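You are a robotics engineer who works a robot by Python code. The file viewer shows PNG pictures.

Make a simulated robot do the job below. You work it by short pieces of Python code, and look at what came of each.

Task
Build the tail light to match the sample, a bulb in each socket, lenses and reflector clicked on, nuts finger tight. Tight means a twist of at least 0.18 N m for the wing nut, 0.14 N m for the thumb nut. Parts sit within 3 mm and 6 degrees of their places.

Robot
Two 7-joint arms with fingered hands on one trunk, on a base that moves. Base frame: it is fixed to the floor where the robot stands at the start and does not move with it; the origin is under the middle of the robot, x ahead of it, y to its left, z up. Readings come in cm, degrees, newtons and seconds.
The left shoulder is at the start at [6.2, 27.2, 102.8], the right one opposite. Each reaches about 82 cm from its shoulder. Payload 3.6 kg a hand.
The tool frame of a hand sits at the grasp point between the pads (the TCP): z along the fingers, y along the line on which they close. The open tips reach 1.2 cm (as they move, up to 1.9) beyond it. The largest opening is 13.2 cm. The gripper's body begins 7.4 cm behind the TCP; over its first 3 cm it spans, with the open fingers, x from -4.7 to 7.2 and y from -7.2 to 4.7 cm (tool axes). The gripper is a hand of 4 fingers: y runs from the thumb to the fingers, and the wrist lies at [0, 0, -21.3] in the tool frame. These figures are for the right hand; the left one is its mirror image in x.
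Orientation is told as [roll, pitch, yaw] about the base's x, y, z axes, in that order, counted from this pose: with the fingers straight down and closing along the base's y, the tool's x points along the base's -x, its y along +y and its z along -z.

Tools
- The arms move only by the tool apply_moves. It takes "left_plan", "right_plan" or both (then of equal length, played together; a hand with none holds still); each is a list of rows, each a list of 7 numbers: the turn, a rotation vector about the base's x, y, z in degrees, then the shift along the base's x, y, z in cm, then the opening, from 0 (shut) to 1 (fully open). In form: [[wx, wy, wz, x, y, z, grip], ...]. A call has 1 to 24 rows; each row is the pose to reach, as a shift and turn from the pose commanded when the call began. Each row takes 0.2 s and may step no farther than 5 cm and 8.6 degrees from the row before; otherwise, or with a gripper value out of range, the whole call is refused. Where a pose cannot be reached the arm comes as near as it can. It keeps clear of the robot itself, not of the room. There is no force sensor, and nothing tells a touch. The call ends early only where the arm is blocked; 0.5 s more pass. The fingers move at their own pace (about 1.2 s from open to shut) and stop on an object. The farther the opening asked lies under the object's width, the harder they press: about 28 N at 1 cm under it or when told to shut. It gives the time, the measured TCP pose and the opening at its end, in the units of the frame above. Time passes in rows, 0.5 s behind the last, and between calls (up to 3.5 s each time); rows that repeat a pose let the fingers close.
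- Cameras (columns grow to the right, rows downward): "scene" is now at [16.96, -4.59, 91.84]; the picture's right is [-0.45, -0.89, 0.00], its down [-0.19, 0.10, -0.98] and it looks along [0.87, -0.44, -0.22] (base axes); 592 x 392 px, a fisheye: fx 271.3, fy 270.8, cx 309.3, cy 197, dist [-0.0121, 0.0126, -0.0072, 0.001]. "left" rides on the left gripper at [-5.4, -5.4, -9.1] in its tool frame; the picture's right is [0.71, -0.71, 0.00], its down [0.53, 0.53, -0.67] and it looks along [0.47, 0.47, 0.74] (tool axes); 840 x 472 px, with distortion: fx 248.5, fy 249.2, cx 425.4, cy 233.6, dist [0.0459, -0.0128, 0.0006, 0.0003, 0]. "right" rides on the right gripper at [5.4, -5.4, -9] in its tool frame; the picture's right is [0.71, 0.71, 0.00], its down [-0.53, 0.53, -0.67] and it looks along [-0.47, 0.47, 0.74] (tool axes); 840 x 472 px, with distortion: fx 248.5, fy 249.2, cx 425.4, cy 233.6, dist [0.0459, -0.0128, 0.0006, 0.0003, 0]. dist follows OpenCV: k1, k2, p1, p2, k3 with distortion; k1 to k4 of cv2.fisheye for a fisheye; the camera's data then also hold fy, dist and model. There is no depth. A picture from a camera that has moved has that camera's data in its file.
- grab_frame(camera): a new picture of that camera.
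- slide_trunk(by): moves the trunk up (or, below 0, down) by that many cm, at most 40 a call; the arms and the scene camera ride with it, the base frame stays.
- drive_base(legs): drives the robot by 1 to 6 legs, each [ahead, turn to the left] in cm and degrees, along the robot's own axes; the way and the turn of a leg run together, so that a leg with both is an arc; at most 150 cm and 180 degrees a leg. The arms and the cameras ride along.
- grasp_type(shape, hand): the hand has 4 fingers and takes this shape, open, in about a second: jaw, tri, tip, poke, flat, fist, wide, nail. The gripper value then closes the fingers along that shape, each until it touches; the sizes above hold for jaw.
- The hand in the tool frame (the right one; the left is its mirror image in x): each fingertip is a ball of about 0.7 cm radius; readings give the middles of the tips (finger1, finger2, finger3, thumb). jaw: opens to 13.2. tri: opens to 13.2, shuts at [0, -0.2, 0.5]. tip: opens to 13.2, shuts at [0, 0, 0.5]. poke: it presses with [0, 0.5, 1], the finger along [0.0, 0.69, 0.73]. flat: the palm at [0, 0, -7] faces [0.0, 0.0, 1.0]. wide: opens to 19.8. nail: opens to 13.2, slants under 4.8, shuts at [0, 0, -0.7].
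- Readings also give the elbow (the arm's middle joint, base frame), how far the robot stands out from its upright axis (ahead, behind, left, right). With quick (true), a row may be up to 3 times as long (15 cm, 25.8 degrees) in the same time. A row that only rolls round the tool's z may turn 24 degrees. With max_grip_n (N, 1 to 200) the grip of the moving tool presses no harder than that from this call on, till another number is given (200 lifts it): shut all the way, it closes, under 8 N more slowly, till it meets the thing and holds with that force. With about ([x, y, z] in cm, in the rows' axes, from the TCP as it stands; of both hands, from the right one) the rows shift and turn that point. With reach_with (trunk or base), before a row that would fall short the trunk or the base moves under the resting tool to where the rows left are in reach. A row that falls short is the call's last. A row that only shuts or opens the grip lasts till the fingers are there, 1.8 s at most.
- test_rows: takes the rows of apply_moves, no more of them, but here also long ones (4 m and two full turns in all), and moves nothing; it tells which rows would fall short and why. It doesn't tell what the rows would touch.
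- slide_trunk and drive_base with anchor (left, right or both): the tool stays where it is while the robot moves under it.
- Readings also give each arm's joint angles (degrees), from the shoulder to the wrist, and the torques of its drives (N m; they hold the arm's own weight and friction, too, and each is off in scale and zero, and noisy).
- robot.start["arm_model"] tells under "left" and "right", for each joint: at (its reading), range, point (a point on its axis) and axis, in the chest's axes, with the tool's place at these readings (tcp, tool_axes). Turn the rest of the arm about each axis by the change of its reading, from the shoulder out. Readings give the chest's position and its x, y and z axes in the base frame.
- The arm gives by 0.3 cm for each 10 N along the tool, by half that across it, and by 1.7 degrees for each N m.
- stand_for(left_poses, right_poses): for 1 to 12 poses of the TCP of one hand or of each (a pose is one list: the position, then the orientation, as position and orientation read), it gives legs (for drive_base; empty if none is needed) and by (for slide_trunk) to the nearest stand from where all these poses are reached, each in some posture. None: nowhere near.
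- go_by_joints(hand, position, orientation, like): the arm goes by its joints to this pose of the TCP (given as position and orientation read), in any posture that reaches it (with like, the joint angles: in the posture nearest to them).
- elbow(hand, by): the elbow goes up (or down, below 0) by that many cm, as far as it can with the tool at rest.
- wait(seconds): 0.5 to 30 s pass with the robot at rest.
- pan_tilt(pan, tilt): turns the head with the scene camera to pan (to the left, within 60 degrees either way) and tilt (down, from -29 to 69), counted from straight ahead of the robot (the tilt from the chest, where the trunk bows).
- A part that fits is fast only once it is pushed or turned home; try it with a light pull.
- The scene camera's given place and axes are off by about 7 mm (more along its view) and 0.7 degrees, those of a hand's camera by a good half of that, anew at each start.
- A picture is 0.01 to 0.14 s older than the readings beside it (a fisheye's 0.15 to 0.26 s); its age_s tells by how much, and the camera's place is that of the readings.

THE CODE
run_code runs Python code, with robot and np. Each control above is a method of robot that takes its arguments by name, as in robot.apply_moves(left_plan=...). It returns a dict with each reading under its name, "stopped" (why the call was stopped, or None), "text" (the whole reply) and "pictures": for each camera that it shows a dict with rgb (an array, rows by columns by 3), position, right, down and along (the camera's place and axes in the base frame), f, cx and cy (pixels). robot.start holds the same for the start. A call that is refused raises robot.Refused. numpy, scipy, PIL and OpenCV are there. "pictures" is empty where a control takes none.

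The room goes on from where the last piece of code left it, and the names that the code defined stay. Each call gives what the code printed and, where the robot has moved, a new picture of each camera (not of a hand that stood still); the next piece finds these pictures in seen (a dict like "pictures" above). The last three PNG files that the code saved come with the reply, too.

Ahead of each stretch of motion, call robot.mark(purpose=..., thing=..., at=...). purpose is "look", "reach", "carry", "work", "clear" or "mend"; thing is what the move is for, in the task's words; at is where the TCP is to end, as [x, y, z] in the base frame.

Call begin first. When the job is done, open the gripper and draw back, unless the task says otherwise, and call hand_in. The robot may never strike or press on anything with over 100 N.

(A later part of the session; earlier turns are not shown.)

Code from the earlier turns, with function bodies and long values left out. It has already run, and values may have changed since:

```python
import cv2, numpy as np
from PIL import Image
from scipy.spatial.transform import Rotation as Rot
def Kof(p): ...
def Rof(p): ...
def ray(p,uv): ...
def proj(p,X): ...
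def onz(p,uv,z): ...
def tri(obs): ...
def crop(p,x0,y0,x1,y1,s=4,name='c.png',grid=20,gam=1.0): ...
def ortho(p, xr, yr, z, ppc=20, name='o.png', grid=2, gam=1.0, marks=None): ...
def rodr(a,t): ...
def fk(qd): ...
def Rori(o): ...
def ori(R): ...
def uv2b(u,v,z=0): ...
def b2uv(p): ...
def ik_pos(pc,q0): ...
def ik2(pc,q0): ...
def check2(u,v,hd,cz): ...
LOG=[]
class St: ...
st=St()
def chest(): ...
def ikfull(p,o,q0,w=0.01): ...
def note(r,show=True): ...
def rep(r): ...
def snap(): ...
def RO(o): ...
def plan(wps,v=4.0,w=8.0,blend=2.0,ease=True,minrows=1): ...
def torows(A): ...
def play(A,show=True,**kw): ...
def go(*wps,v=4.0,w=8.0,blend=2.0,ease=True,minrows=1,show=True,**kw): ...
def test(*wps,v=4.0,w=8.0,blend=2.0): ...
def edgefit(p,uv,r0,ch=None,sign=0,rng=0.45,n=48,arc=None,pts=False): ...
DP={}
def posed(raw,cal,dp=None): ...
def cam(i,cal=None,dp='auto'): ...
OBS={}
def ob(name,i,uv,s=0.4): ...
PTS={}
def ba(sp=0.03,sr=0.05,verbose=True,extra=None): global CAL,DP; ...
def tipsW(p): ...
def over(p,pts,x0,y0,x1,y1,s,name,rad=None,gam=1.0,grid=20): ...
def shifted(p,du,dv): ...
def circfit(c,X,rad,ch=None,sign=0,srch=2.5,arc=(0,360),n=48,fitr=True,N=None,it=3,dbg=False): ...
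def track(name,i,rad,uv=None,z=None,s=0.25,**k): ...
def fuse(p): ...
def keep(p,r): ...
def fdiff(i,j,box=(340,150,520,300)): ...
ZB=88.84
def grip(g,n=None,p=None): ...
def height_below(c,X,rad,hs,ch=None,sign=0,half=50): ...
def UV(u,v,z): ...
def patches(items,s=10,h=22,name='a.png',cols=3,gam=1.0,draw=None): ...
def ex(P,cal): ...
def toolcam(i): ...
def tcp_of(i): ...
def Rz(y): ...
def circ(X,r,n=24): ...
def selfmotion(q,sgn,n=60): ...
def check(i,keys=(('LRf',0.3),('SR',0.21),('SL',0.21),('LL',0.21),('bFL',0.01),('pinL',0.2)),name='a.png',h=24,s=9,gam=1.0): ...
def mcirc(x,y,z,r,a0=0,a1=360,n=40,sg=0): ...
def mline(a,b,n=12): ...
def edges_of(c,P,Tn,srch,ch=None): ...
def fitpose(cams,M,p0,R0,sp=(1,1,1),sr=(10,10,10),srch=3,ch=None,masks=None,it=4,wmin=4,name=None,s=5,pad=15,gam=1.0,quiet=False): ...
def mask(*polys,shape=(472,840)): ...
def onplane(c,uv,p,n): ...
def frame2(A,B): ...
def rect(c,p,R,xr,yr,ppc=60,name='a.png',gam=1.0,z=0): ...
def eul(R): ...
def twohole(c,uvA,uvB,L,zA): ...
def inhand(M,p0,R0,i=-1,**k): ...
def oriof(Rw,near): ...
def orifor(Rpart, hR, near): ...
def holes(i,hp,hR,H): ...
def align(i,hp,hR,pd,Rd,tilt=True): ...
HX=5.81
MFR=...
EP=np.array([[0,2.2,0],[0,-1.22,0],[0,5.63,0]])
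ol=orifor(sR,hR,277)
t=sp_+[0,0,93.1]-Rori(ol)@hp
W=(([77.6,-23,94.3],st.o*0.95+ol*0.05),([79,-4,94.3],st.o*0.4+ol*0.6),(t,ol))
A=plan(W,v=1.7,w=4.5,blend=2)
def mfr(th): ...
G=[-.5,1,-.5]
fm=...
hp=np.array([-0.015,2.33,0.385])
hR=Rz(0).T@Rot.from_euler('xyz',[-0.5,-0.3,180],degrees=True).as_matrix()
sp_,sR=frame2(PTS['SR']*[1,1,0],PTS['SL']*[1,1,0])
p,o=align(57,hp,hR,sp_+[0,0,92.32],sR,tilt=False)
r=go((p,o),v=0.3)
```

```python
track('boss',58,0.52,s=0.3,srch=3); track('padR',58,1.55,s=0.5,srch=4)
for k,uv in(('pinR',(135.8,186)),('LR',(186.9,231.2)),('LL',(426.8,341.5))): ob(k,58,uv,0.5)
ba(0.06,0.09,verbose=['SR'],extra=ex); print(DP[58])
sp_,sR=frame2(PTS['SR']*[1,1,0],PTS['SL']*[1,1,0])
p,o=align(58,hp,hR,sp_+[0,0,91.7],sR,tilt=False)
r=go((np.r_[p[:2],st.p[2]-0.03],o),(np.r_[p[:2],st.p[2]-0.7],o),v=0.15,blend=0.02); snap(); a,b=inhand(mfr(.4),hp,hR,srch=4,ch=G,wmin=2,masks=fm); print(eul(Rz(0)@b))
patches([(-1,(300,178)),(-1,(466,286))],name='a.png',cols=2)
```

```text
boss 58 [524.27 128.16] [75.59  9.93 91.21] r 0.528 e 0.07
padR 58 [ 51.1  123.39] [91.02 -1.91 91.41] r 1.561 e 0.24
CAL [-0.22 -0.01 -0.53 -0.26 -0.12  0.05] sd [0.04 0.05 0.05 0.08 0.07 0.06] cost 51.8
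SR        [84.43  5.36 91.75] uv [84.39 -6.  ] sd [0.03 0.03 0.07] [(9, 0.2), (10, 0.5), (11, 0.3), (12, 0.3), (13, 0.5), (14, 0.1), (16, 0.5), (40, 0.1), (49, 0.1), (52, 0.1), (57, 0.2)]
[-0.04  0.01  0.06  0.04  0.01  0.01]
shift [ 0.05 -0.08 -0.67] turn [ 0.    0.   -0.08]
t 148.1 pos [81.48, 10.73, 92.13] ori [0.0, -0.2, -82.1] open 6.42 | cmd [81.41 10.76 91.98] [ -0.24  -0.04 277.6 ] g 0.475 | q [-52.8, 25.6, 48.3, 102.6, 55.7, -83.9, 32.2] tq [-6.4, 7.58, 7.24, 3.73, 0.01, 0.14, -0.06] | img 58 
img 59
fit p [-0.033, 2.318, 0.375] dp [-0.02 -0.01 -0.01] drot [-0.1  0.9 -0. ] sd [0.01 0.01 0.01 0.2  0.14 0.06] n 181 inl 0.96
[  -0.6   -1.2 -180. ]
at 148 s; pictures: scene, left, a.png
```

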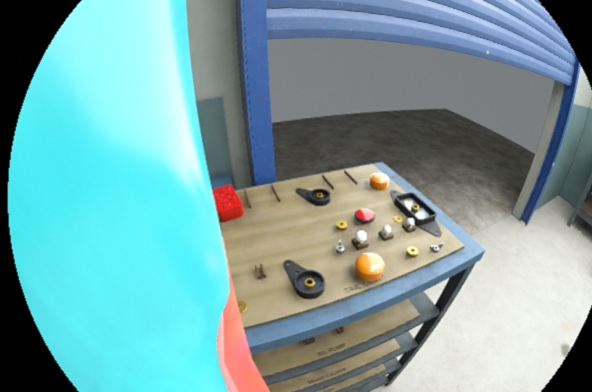

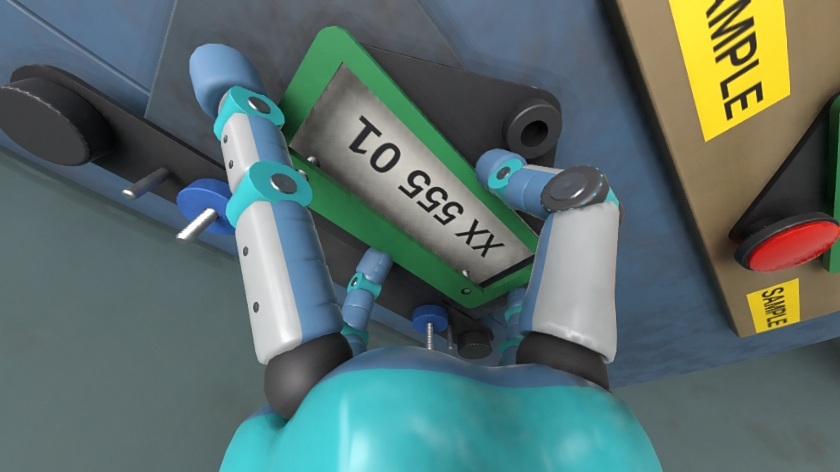

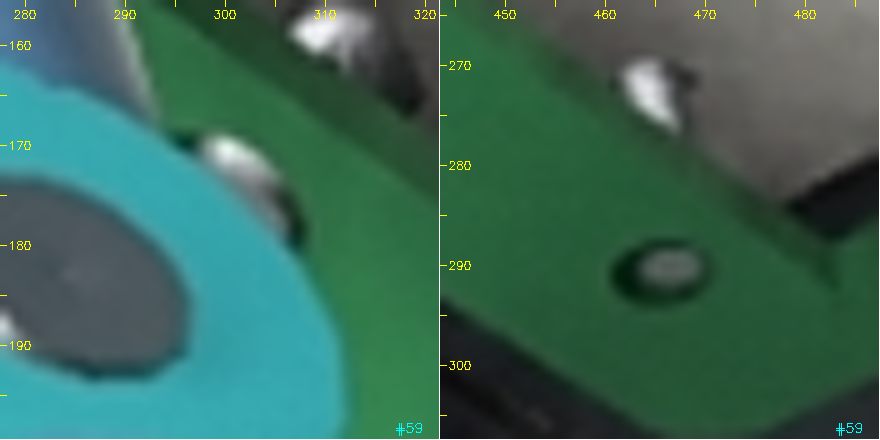

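```python
r=go((st.p+[0,0,-0.5],),v=0.2)
robot.mark(purpose='clear',thing='frame',at=(st.p+[0,0,4.5]).round(1).tolist())
r=grip(0.555,200); snap()
r=go((st.p+[0,0,4.5],[0,0,277.7]),v=1.5); snap()
track('boss',-1,0.52,s=0.3,srch=3)
p_,R_=fitpose(cam(-1),mfr(.4),sp_+[0,0,90.85],sR,sp=(.5,.5,.5),sr=(5,5,5),srch=4,ch=G,wmin=2,name='a.png',s=4); print(eul(R_),p_+np.array([[-HX,0,0],[HX,0,0],[0,5.6,0]])@R_.T)
```

```text
t 149.1 pos [81.4, 10.78, 91.55] ori [-0.1, -0.2, -82.1] open 6.42 | cmd [81.41 10.76 91.48] [ -0.24  -0.04 277.6 ] g 0.475 | q [-52.4, 25.4, 47.9, 101.8, 55.3, -83.3, 31.8] tq [-6.46, 8.55, 7.36, 3.79, 0.0, 0.08, -0.06] | img 59 
t 150.4 pos [81.48, 10.75, 91.53] ori [0.0, -0.2, -82.1] open 7.15 | cmd [81.41 10.76 91.48] [ -0.24  -0.04 277.6 ] g 0.555 | q [-52.4, 25.5, 47.9, 101.8, 55.3, -83.3, 31.8] tq [-6.83, 7.86, 6.93, 3.79, 0.16, -0.24, -0.04] | img 59 
[[-9.3, -0.04, -0.63], [0.03, 4.21, 0.46], [9.14, 0.0, -0.52], [-0.02, -4.15, 0.51]]
img 60
t 151.7 pos [81.41, 10.71, 96.02] ori [0.0, -0.2, -82.1] open 7.3 | cmd [81.41 10.76 95.98] [  0.    0.  277.7] g 0.555 | q [-53.1, 24.9, 54.5, 107.6, 57.1, -91.2, 32.4] tq [-7.14, 8.34, 7.55, 3.83, 0.08, -0.02, 0.0] | img 60 
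img 61
boss 61 [508.69 106.68] [75.54  9.92 91.2 ] r 0.529 e 0.06
fit p [83.694, 11.051, 90.647] dp [ 0.04 -0.05 -0.2 ] drot [ 0.7 -0.6  0.1] sd [0.01 0.01 0.01 0.21 0.25 0.07] n 228 inl 0.97
[-0.7 -0.6 97.8] [[84.49  5.3  90.59]
 [82.9  16.81 90.71]
 [78.15 10.29 90.58]]
at 152 s; pictures: scene, left, a.png
```

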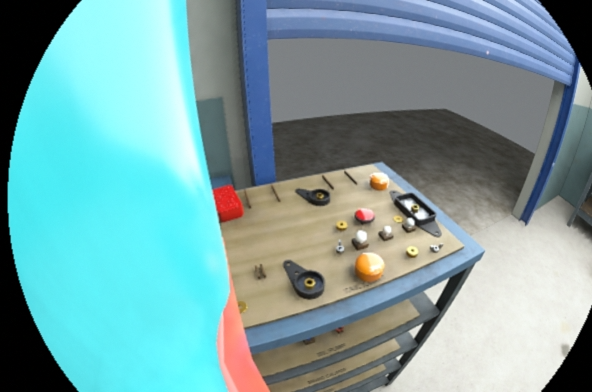

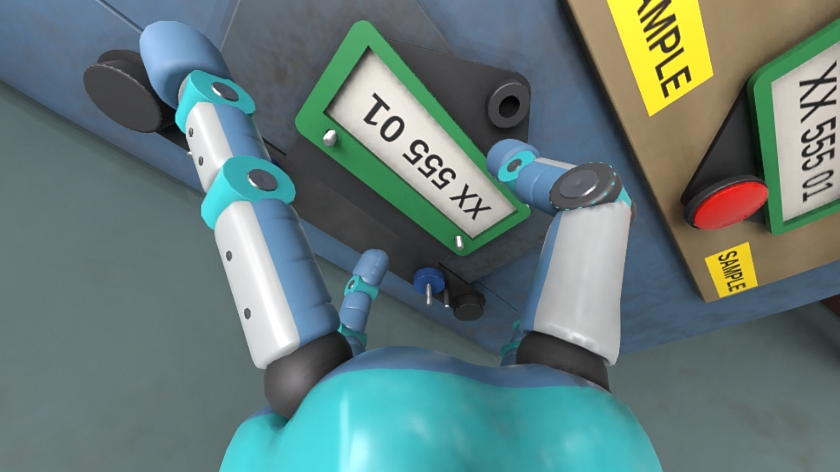

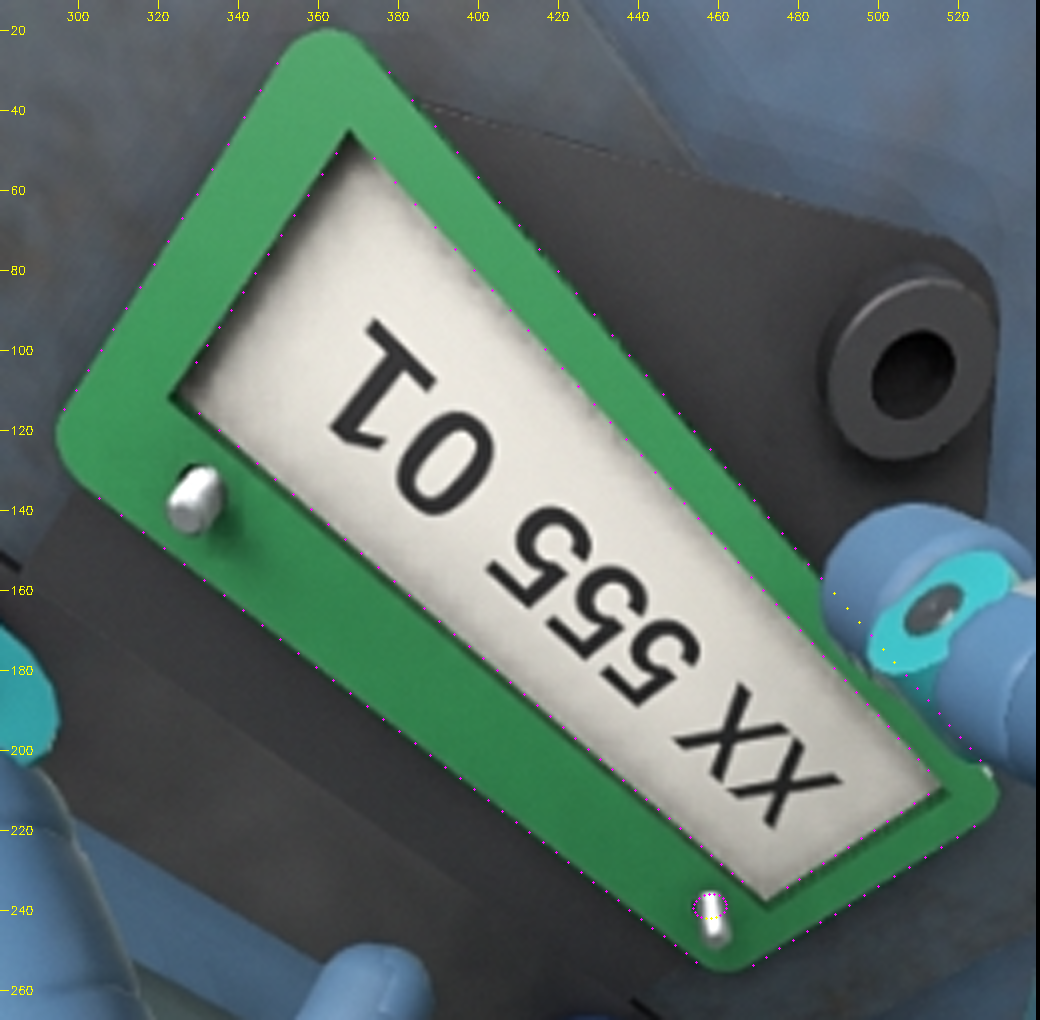

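```python
for i,uv in((0,(433.5,49)),(53,(178,225)),(55,(145,256)),(56,(179,223)),(37,(121,276)),(39,(128,264))): track('tn1',i,0.3,uv=uv,z=89.8,sign=1,s=0.35,srch=2)
ba(0.06,0.09,verbose=['tn1'],extra=ex)
X=PTS['tn1']; patches([(i,proj(cam(i),X)[0],np.r_[circ(X,1.1),circ(X,0.3),circ(X*[1,1,0]+[0,0,ZB],0.6)]) for i in(0,53,55,56,37,39)],h=40,s=5,name='a.png')
crop(LOG[55],0,120,240,400,4,'b.png'); crop(LOG[38],0,150,260,400,4,'c.png')
```

```text
tn1 0 [433.4   49.39] [ 70.19 -37.37  89.8 ] r 0.322 e 0.01
tn1 53 [177.09 225.31] [ 70.11 -37.67  89.8 ] r 0.326 e 0.10
tn1 55 [142.78 255.62] [ 70.12 -37.68  89.8 ] r 0.327 e 0.11
tn1 56 [179.38 223.43] [ 70.06 -37.75  89.8 ] r 0.321 e 0.10
tn1 37 [121.08 277.78] [ 70.42 -37.74  89.8 ] r 0.323 e 0.10
tn1 39 [126.53 263.69] [ 70.38 -37.68  89.8 ] r 0.317 e 0.04
CAL [-0.22 -0.   -0.53 -0.26 -0.14  0.07] sd [0.03 0.05 0.05 0.07 0.07 0.06] cost 53.1
tn1       [ 70.15 -37.37  90.01] uv [ 64.51 -46.43] sd [0.04 0.04 0.08] [(0, 0.2), (37, 0.0), (39, 0.0), (53, 0.0), (55, 0.0), (56, 0.1)]
at 152 s; pictures: a.png, b.png, c.png
```

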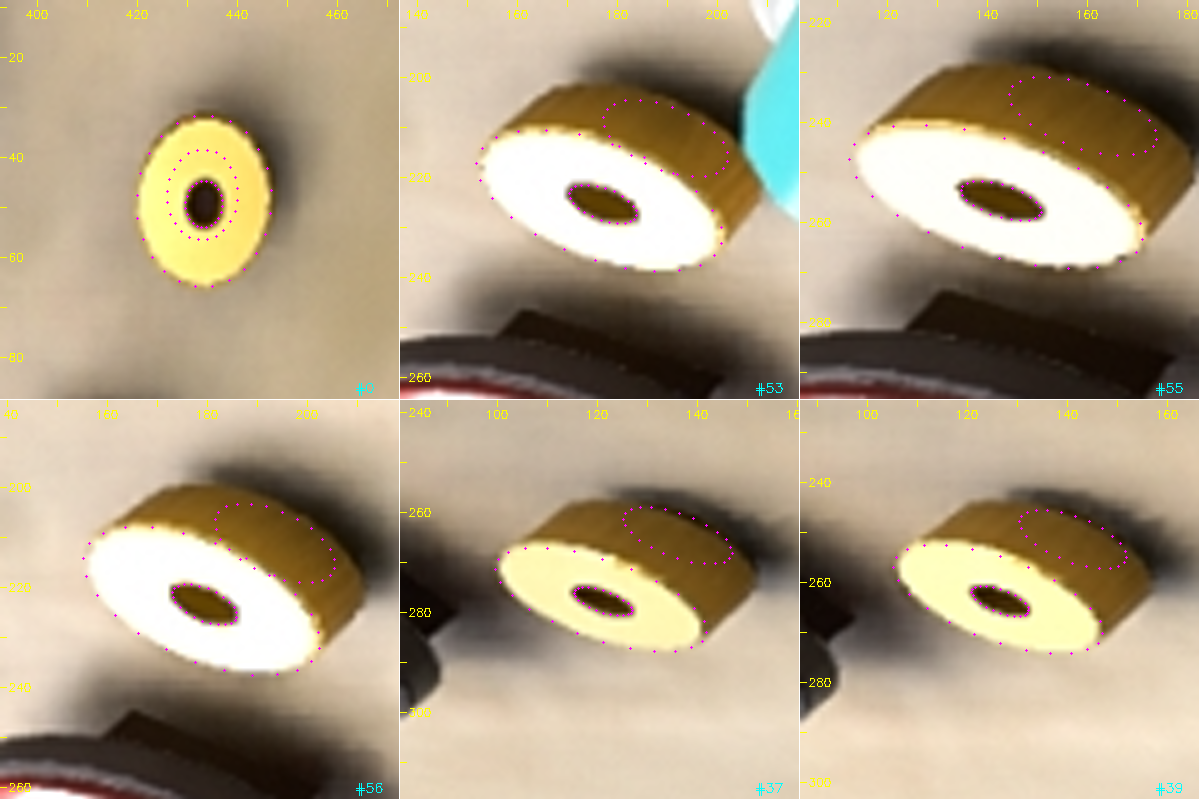

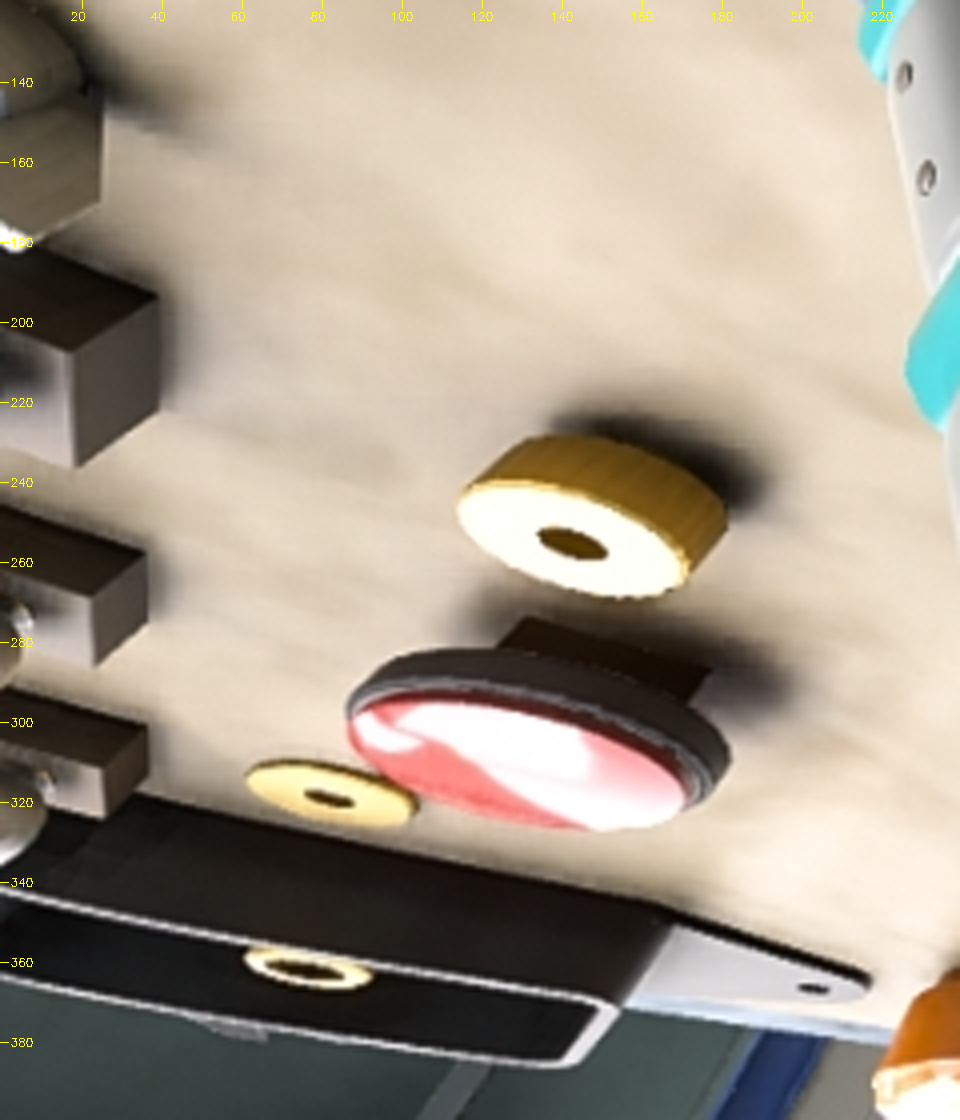

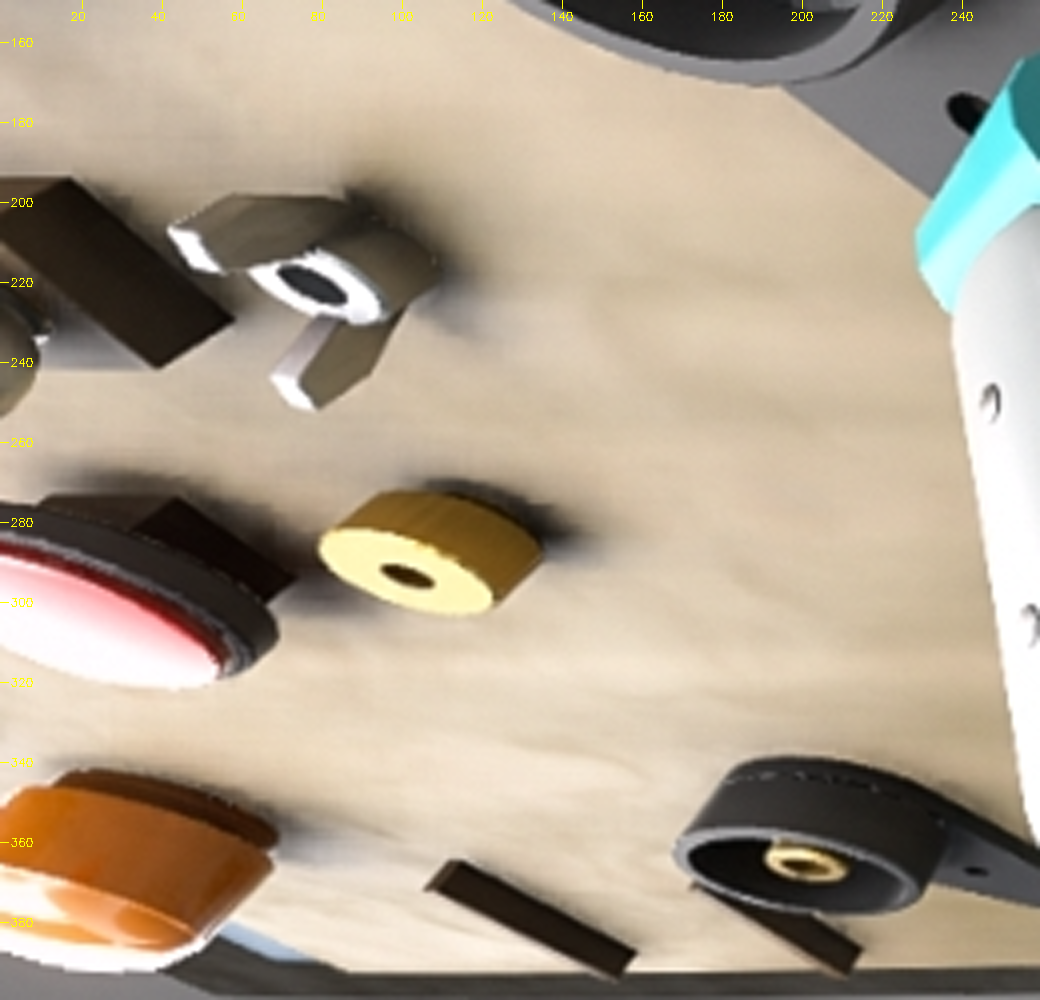

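```python
for i,l in enumerate(LOG): print(i, np.round(l['tcp'],1).tolist(), np.round(l['ori'],0).tolist(), round(l['t']))
print(OBS.get('tn1'))
c=cam(-1); Image.fromarray(LOG[-1]['rgb']).save('a.png')
```

```text
(c, X, rad, ch=None, sign=0, srch=2.5, arc=(0, 360), n=48, fitr=True, N=None, it=3, dbg=False)
0 [72.9, -41.9, 106.0] [0.0, -0.0, 171.0] 21
1 [80.8, -45.5, 95.0] [-0.0, 0.0, -127.0] 23
2 [79.9, -44.7, 95.0] [-0.0, 0.0, -127.0] 26
3 [79.9, -44.7, 95.0] [-0.0, 0.0, -127.0] 27
4 [80.0, -44.8, 91.4] [-0.0, 0.0, -127.0] 31
5 [80.0, -44.8, 90.2] [-0.0, 0.0, -127.0] 32
6 [79.8, -44.8, 90.1] [-0.0, -0.0, -127.0] 33
7 [79.9, -44.7, 90.1] [-0.0, 0.0, -127.0] 34
8 [80.0, -44.9, 94.0] [-0.0, 0.0, -127.0] 36
9 [83.0, 11.0, 100.0] [-0.0, -0.0, -127.0] 39
10 [89.2, 10.5, 100.0] [0.0, 0.0, -127.0] 40
11 [90.3, 3.9, 97.7] [0.0, 0.0, -127.0] 42
12 [90.2, 4.0, 94.8] [0.0, 0.0, -127.0] 43
13 [90.1, 3.9, 94.0] [0.0, 0.0, -127.0] 44
14 [90.1, 3.9, 94.8] [-0.0, 0.0, -127.0] 47
15 [90.4, 3.9, 93.9] [-0.0, 0.0, -127.0] 49
16 [90.3, 3.9, 91.5] [-0.0, 0.0, -127.0] 50
17 [90.3, 3.9, 96.5] [-0.0, 0.0, -127.0] 52
18 [90.3, -41.3, 94.5] [0.0, -0.0, -110.0] 55
19 [90.5, -41.0, 92.4] [-0.0, 0.0, -82.0] 60
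20 [90.5, -41.0, 90.2] [-0.0, 0.0, -82.0] 62
21 [90.6, -41.1, 90.2] [-0.0, 0.0, -82.0] 63
22 [90.6, -41.0, 92.9] [-0.0, 0.0, -82.0] 64
23 [87.9, 19.1, 97.7] [0.0, 0.0, -105.0] 68
24 [87.8, 20.0, 94.6] [0.0, 0.0, -105.0] 70
25 [87.8, 20.0, 93.7] [0.0, 0.0, -105.0] 71
26 [87.8, 20.0, 91.4] [0.0, 0.0, -105.0] 73
27 [87.7, 20.1, 97.8] [0.0, 0.0, -105.0] 76
28 [69.6, -15.5, 97.1] [-0.0, 0.0, 135.0] 80
29 [66.6, -16.9, 92.3] [0.0, 0.0, 180.0] 83
30 [66.5, -16.9, 90.2] [0.0, 0.0, 180.0] 85
31 [66.4, -16.9, 92.5] [0.0, -0.0, 180.0] 87
32 [65.2, -15.8, 90.2] [0.0, -0.0, 176.0] 90
33 [65.3, -15.9, 90.2] [0.0, 0.0, 176.0] 91
34 [65.3, -15.8, 91.2] [0.0, -0.0, 176.0] 92
35 [59.5, -17.8, 90.6] [0.0, 0.0, -173.0] 94
36 [59.4, -17.9, 90.3] [0.0, 0.0, -173.0] 96
37 [61.7, -17.6, 91.6] [-0.0, -0.0, -128.0] 101
38 [61.7, -17.7, 90.2] [-0.0, -0.0, -128.0] 104
39 [62.3, -17.7, 92.3] [-0.0, -0.0, -128.0] 105
40 [81.4, 10.8, 94.3] [-0.0, 0.0, -37.0] 109
41 [72.5, -10.1, 98.2] [-0.0, 0.0, -127.0] 112
42 [69.2, -11.8, 92.4] [7.0, -4.0, -144.0] 115
43 [69.3, -12.1, 89.9] [8.0, -4.0, -144.0] 117
44 [69.4, -12.1, 89.7] [8.0, -4.0, -144.0] 119
45 [69.4, -12.0, 92.0] [-1.0, 2.0, -145.0] 121
46 [69.4, -12.0, 92.0] [-1.0, 2.0, -145.0] 121
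47 [69.4, -12.0, 92.0] [-1.0, 2.0, -145.0] 122
48 [81.6, 10.8, 93.6] [-1.0, 2.0, -83.0] 126
49 [81.6, 10.8, 92.4] [-1.0, 2.0, -82.0] 128
50 [81.6, 10.8, 91.9] [-1.0, 2.0, -82.0] 129
51 [81.6, 10.8, 91.6] [-1.0, 2.0, -82.0] 131
52 [81.6, 10.6, 96.1] [0.0, 0.0, -82.0] 132
53 [77.8, -25.0, 92.5] [-0.0, 4.0, -173.0] 136
54 [77.9, -25.2, 90.0] [-0.0, 4.0, -173.0] 137
55 [77.9, -25.1, 90.1] [-0.0, 4.0, -173.0] 138
56 [77.8, -25.2, 92.1] [-0.0, 0.0, -173.0] 140
57 [81.3, 10.8, 93.6] [-0.0, -0.0, -82.0] 145
58 [81.4, 10.9, 92.7] [-0.0, -0.0, -82.0] 146
59 [81.5, 10.7, 92.1] [0.0, -0.0, -82.0] 148
60 [81.5, 10.8, 91.5] [0.0, -0.0, -82.0] 150
61 [81.4, 10.7, 96.0] [0.0, -0.0, -82.0] 152
{0: (array([433.4 ,  49.39]), 0.35), 53: (array([177.09, 225.31]), 0.35), 55: (array([142.78, 255.62]), 0.35), 56: (array([179.38, 223.43]), 0.35), 37: (array([121.08, 277.78]), 0.35), 39: (array([126.53, 263.69]), 0.35)}
at 152 s; pictures: a.png
```

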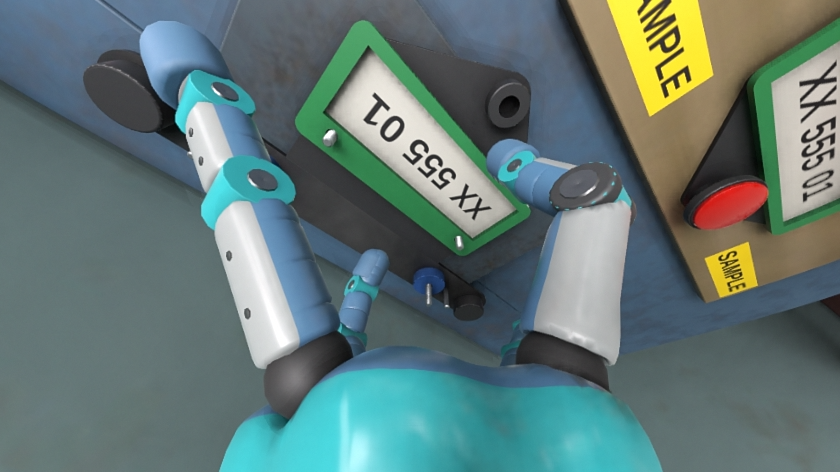

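```python
Image.fromarray(np.vstack([LOG[0]['rgb'],LOG[53]['rgb']])).save('a.png')
ortho(cam(0),(54,92),(-60,-12),89.3,ppc=24,name='b.png')
s=robot.grab_frame(camera='scene')['pictures']['scene']
crop(s,0,0,592,392,2,'c.png',grid=50)
```

```text
at 152 s; pictures: a.png, b.png, c.png
```

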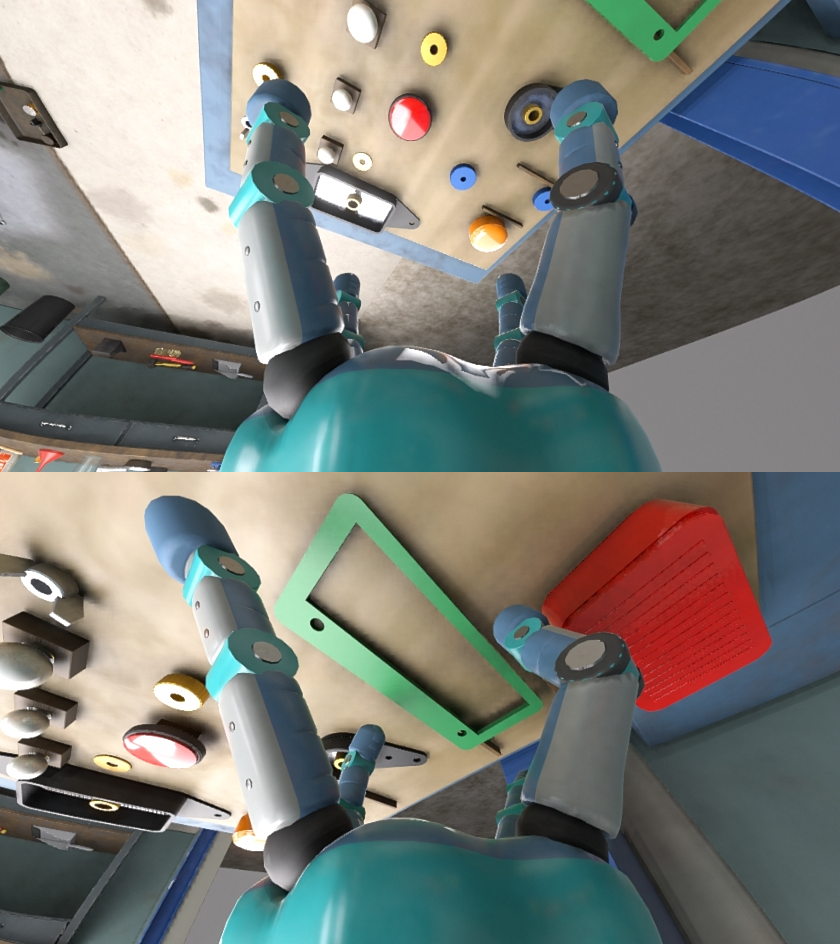

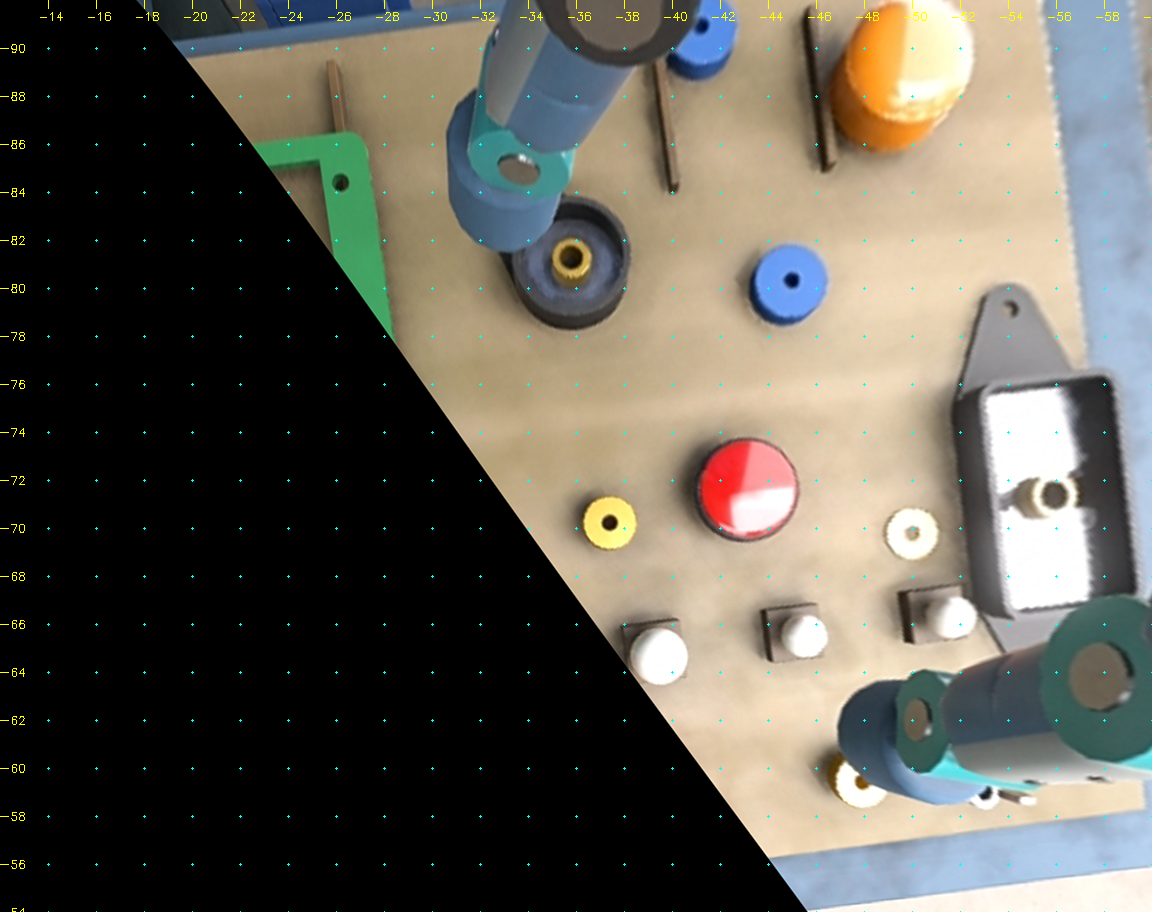

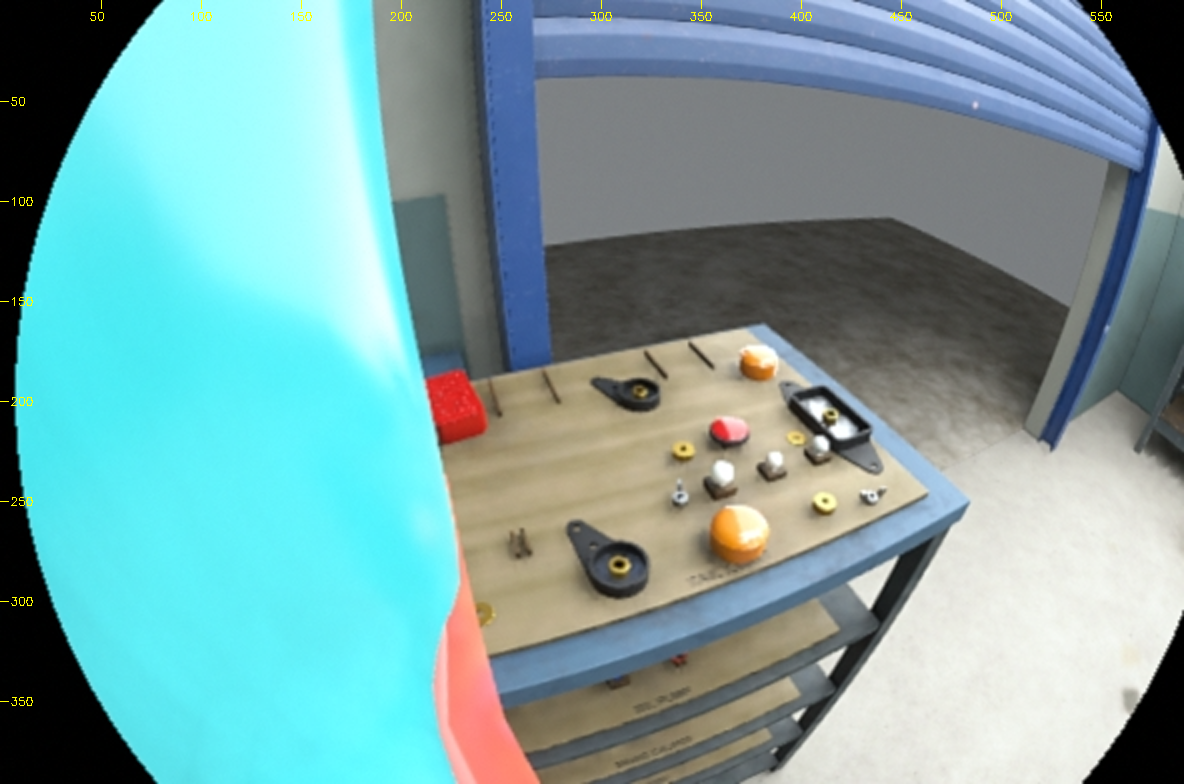

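```python
robot.mark(purpose='reach',thing='thumb nut',at=[70.15,-37.37,90.1])
note(robot.grasp_type(shape='jaw',hand='left')); st.g=1.0
test(([78,-10,97],262,0.5),([71.5,-33,96],246,0.3),([70.15,-37.37,93.0],244,0.28))
print(st.r.keys())
print(st.r['text'])
```

```text
t 152.6 pos [81.41, 10.73, 96.02] ori [0.0, -0.2, -82.1] open 12.42 | cmd [81.41 10.76 95.98] [  0.    0.  277.7] g 0.555 | q [-53.1, 24.9, 54.5, 107.5, 57.1, -91.2, 32.4] tq [-6.81, 7.81, 7.55, 3.91, 0.03, 0.05, -0.02] | img 61 
14 every row is in reach
left fingertips at the last pose, as now bent (base frame): [[67.0, -43.9, 92.5], [76.6, -40.5, 92.5], [73.4, -30.8, 92.5], [63.7, -34.2, 92.5]]
dict_keys(['stopped', 'text', 'time_s', 'left_position', 'left_orientation', 'left_opening', 'left_shape', 'left_fingertips', 'left_joint angles', 'left_joint torques', 'left_elbow', 'right_position', 'right_orientation', 'right_opening', 'right_shape', 'right_fingertips', 'right_joint angles', 'right_joint torques', 'right_elbow', 'trunk travel left (down, up)', 'robot x, y, heading', 'stands out', 'chest position', 'chest axes', 'head pan, tilt', 'pictures'])
time_s: 152.6
left_position: [81.41, 10.73, 96.02]
left_orientation: [0.0, -0.2, -82.1]
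left_opening: 12.42
left_shape: jaw
left_fingertips: [[-7.23, 0.01, 0.55], [0.04, 7.18, 0.5], [7.21, 0.06, 0.49], [-0.11, -7.04, 0.61]]
left_joint angles: [-53.1, 24.9, 54.5, 107.5, 57.1, -91.2, 32.4]
left_joint torques: [-6.81, 7.81, 7.55, 3.91, 0.03, 0.05, -0.02]
left_elbow: [54.24, 20.67, 118.24]
right_position: [-0.6, -55.49, 153.76]
right_orientation: [0.1, 0.0, -73.6]
right_opening: 13.2
right_shape: jaw
right_fingertips: [[7.2, 0.02, 0.46], [0.03, 7.22, 0.52], [-7.2, 0.04, 0.53], [-0.05, -7.41, 0.45]]
right_joint angles: [153.2, 74.7, -115.4, 81.5, 136.2, -115.1, -56.3]
right_joint torques: [7.35, -4.69, 3.92, -2.28, -0.02, -0.02, 0.04]
right_elbow: [-18.57, -37.92, 161.36]
trunk travel left (down, up): [-62.0, 5.5]
robot x, y, heading: [22.16, -13.06, -73.5]
stands out: [42.7, 30.9, 71.4, 53.8]
chest position: [22.26, -12.9, 134.31]
chest axes: [[0.2818, -0.9595, -0.0009], [0.9595, 0.2818, 0.0], [0.0003, -0.0009, 1.0]]
head pan, tilt: [59.9, 34.9]
at 153 s; pictures: scene, left
```

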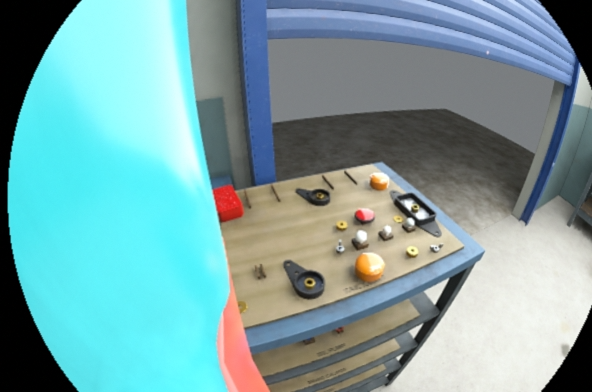

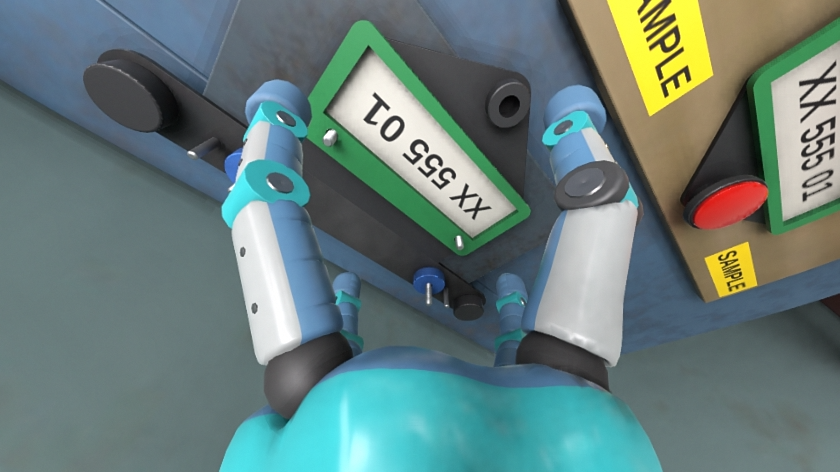

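```python
go(([78,-10,97],262,0.5),([71.5,-33,96],246,0.3),([70.15,-37.37,92.6],244,0.28))
i=len(LOG)-1
if abs(LOG[i]['t']-st.r['time_s'])>0.5: snap()
i=len(LOG)-1; print(i,LOG[i]['t'],LOG[i]['tcp'])
X=track('tn1',i,0.32,sign=1,srch=4)
patches([(i,proj(cam(i),PTS['tn1'])[0],np.r_[circ(PTS['tn1'],0.32),circ(PTS['tn1'],1.085)])],h=45,s=8,cols=1)
```

```text
t 156.7 pos [70.33, -37.3, 92.61] ori [0.0, 0.0, -116.1] open 3.63 | cmd [ 70.15 -37.37  92.6 ] [  0.   0. 244.] g 0.28 | q [9.3, 42.8, -14.8, 104.0, 44.3, -98.6, 70.8] tq [5.74, 8.52, 6.59, 5.11, 0.09, 0.07, -0.05] | img 61 
img 62
62 156.7 [ 70.33 -37.3   92.61]
tn1 62 [427.81 195.83] [ 70.23 -37.4   90.01] r 0.328 e 0.05
at 157 s; pictures: scene, left, a.png
```

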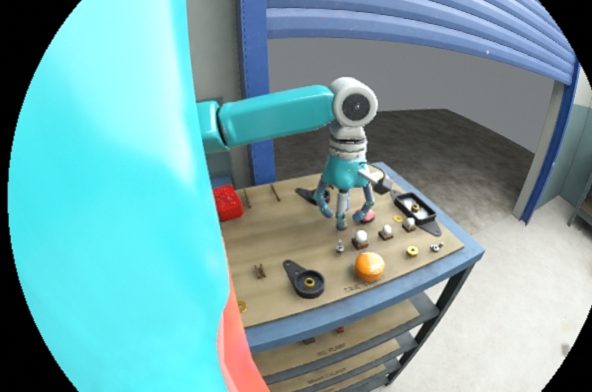

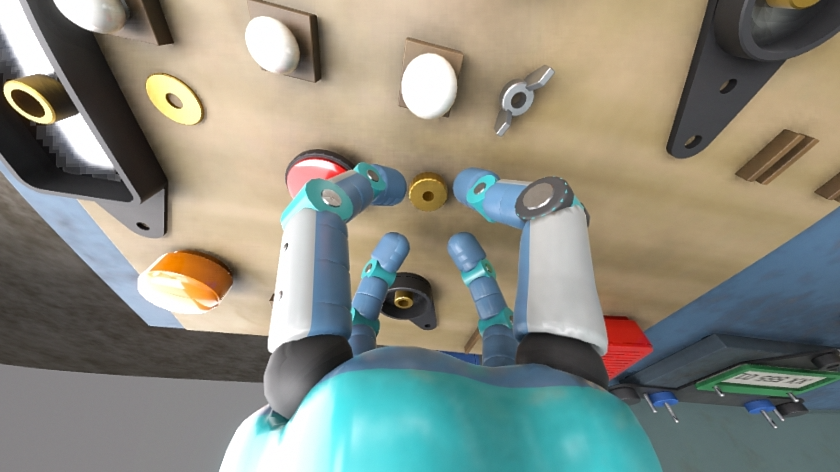

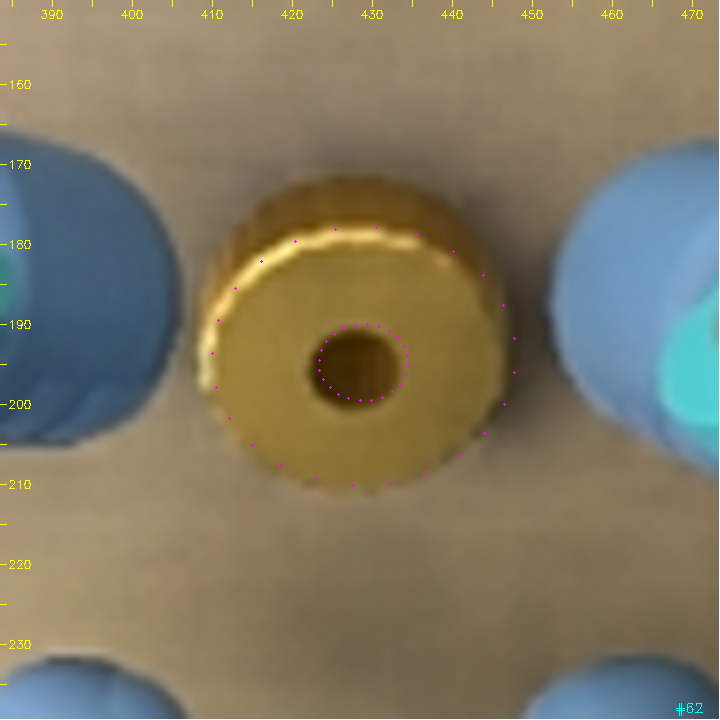

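```python
go(([70.16,-37.40,90.12],244,0.26),v=1.0)
grip(0.0,10)
snap(); i=len(LOG)-1
crop(LOG[i],360,160,500,290,6,'a.png')
```

```text
t 157.8 pos [70.27, -37.22, 90.11] ori [0.0, 0.0, -116.1] open 3.46 | cmd [ 70.16 -37.4   90.12] [  0.   0. 244.] g 0.26 | q [8.8, 41.4, -16.4, 100.5, 42.3, -95.1, 69.5] tq [5.66, 7.53, 6.18, 5.1, -0.03, 0.14, -0.05] | img 62 
t 159.3 pos [70.27, -37.21, 90.12] ori [0.0, 0.0, -116.1] open 1.76 | cmd [ 70.16 -37.4   90.12] [  0.   0. 244.] g 0.0 | q [8.8, 41.4, -16.4, 100.5, 42.3, -95.1, 69.5] tq [6.01, 7.44, 6.45, 5.11, 0.02, 0.05, -0.04] | img 62 
[[-1.57, 0.01, 0.55], [-0.04, 1.56, 0.46], [1.39, -0.02, 0.47], [0.01, -1.42, 0.49]]
img 63
at 159 s; pictures: scene, left, a.png
```

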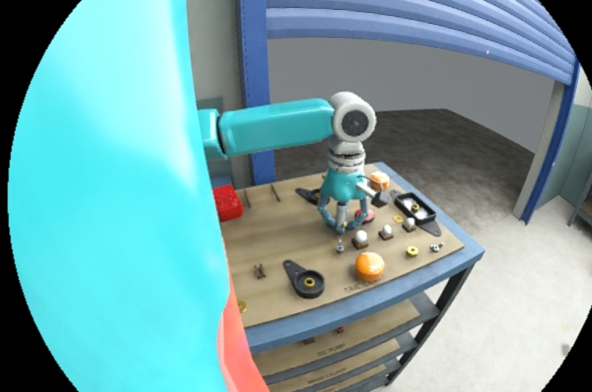

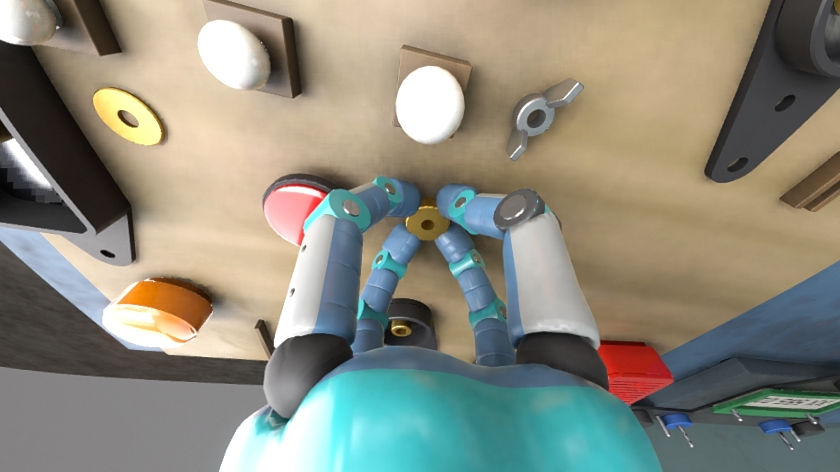

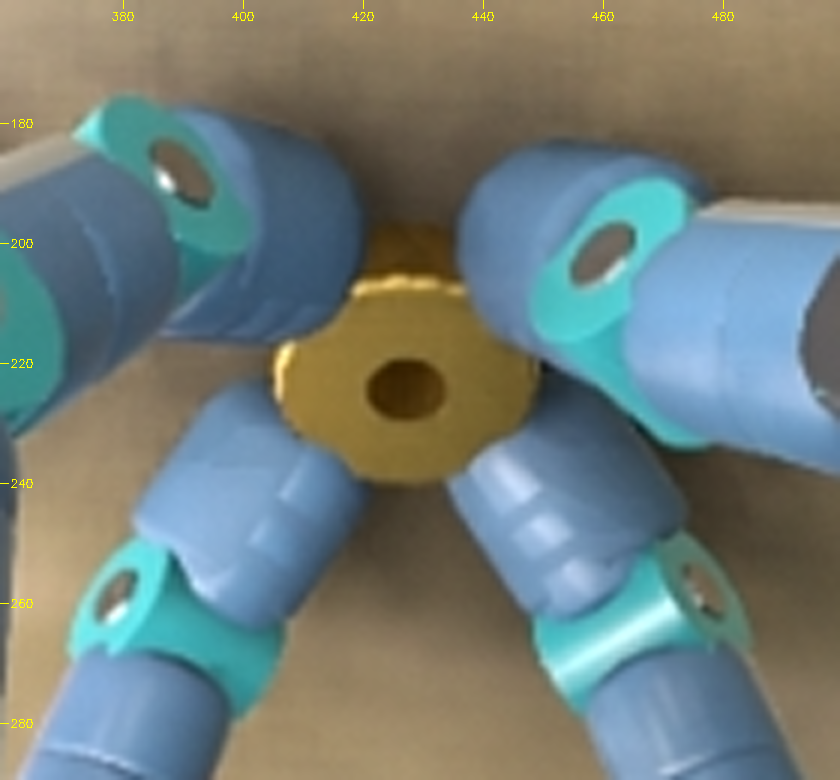

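```python
i=63; tc=toolcam(i); T_,Rt=tcp_of(i)
zt=T_[2]-90.01; print('top in tool z',zt)
Xn,r_,e=circfit(tc,[0,0,zt],0.32,sign=1,srch=4); print(Xn,r_,e, proj(tc,Xn))
s=seen['scene']
pts=[]
for rr in (8,10,12):
    for a in np.arange(150,260,5):
        pts.append(T_+[rr*np.cos(np.radians(a)),rr*np.sin(np.radians(a)),9.5])
pts.append(cam(i)['position']); pts.append(T_)
over(s,pts,300,100,420,250,7,'a.png')
test(([70.2,-37.3,93],244,0),([72,-30,96],255,0),([81,10,96],350,0),([82.87,16.85,94.2],365,0))
```

```text
top in tool z 0.12152655668505474
[-0.08  0.06  0.12] 0.3328426521380219 0.06675072751766736 [[427.24 224.64]]
18 every row is in reach
left fingertips at the last pose, as now bent (base frame): [[84.5, 17.0, 93.7], [82.7, 18.4, 93.7], [81.5, 16.8, 93.7], [83.0, 15.5, 93.7]]
at 159 s; pictures: scene, a.png
```

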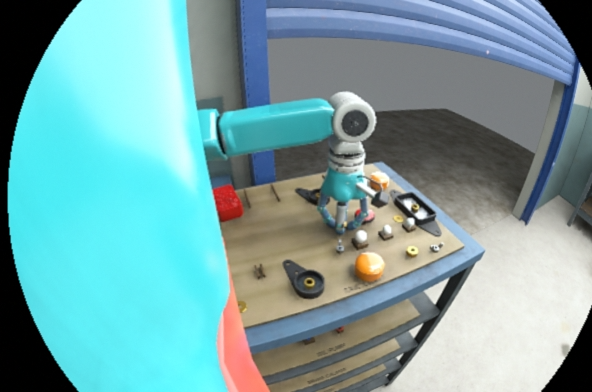

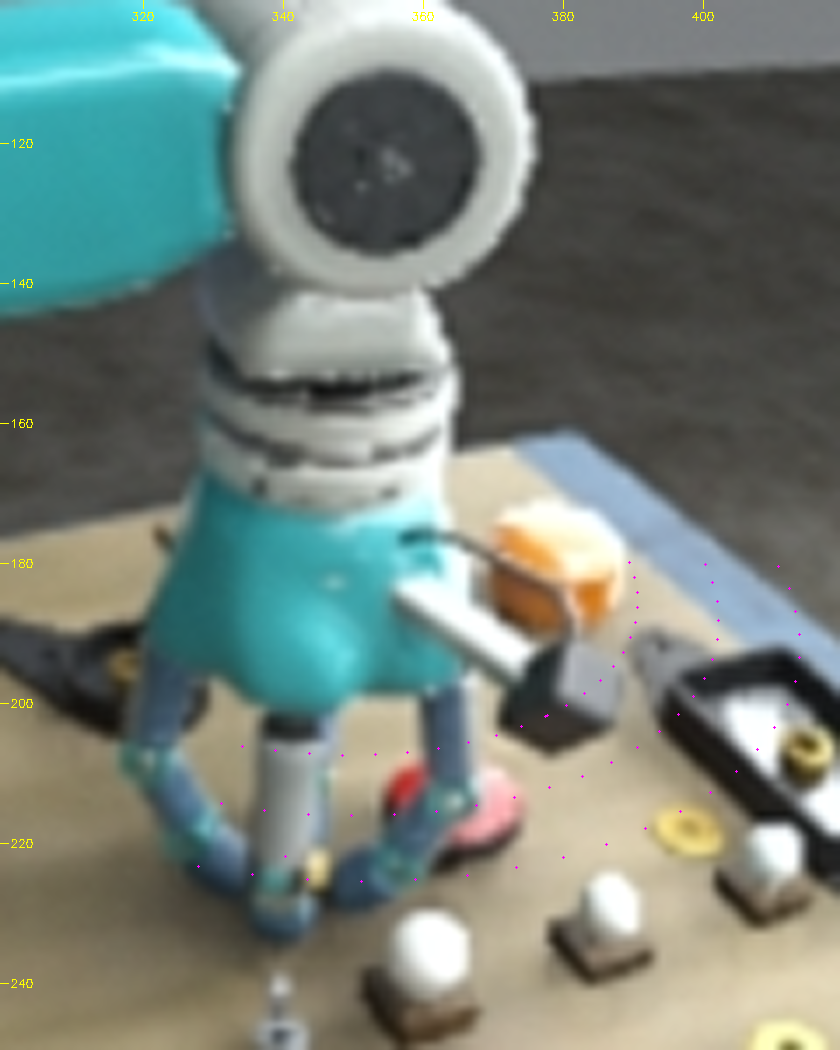

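```python
HN=np.array([-0.08,0.06,0.12])
def tcp_for(X,yaw,h,z):
    d=Rz(yaw)@np.array([h[0],h[1],0]); return np.array([X[0]-d[0],X[1]-d[1],z])
robot.mark(purpose='carry',thing='thumb nut',at=[82.87,16.85,93.0])
P=tcp_for(PTS['SL'],405,HN,94.8)
go(([70.2,-37.3,93],250,0),([72,-30,96],280,0),([81.5,11,96.5],385,0),(P,405,0),v=4,w=8.2)
snap(); i=len(LOG)-1
check(i,keys=(('SL',0.21),('SR',0.21),('LL',0.21),('LR',0.21),('boss',0.53),('padL',1.55)))
```

```text
t 164.1 pos [82.68, 16.82, 94.86] ori [0.2, 0.0, 45.1] open 1.75 | cmd [82.85 16.75 94.8 ] [  0.   0. 405.] g 0.0 | q [-50.0, 23.2, 62.0, 96.3, 54.6, -92.3, 145.7] tq [-7.92, 8.99, 7.3, 4.57, -0.09, 0.08, -0.03] | img 63 
img 64
{'SL': [427.6, 189.7], 'SR': [644.5, 163.9], 'LL': [355.7, 95.3], 'LR': [813.8, 24.4], 'boss': [513.1, 265.7], 'padL': [237.5, 101.2]}
at 164 s; pictures: scene, left, a.png
```

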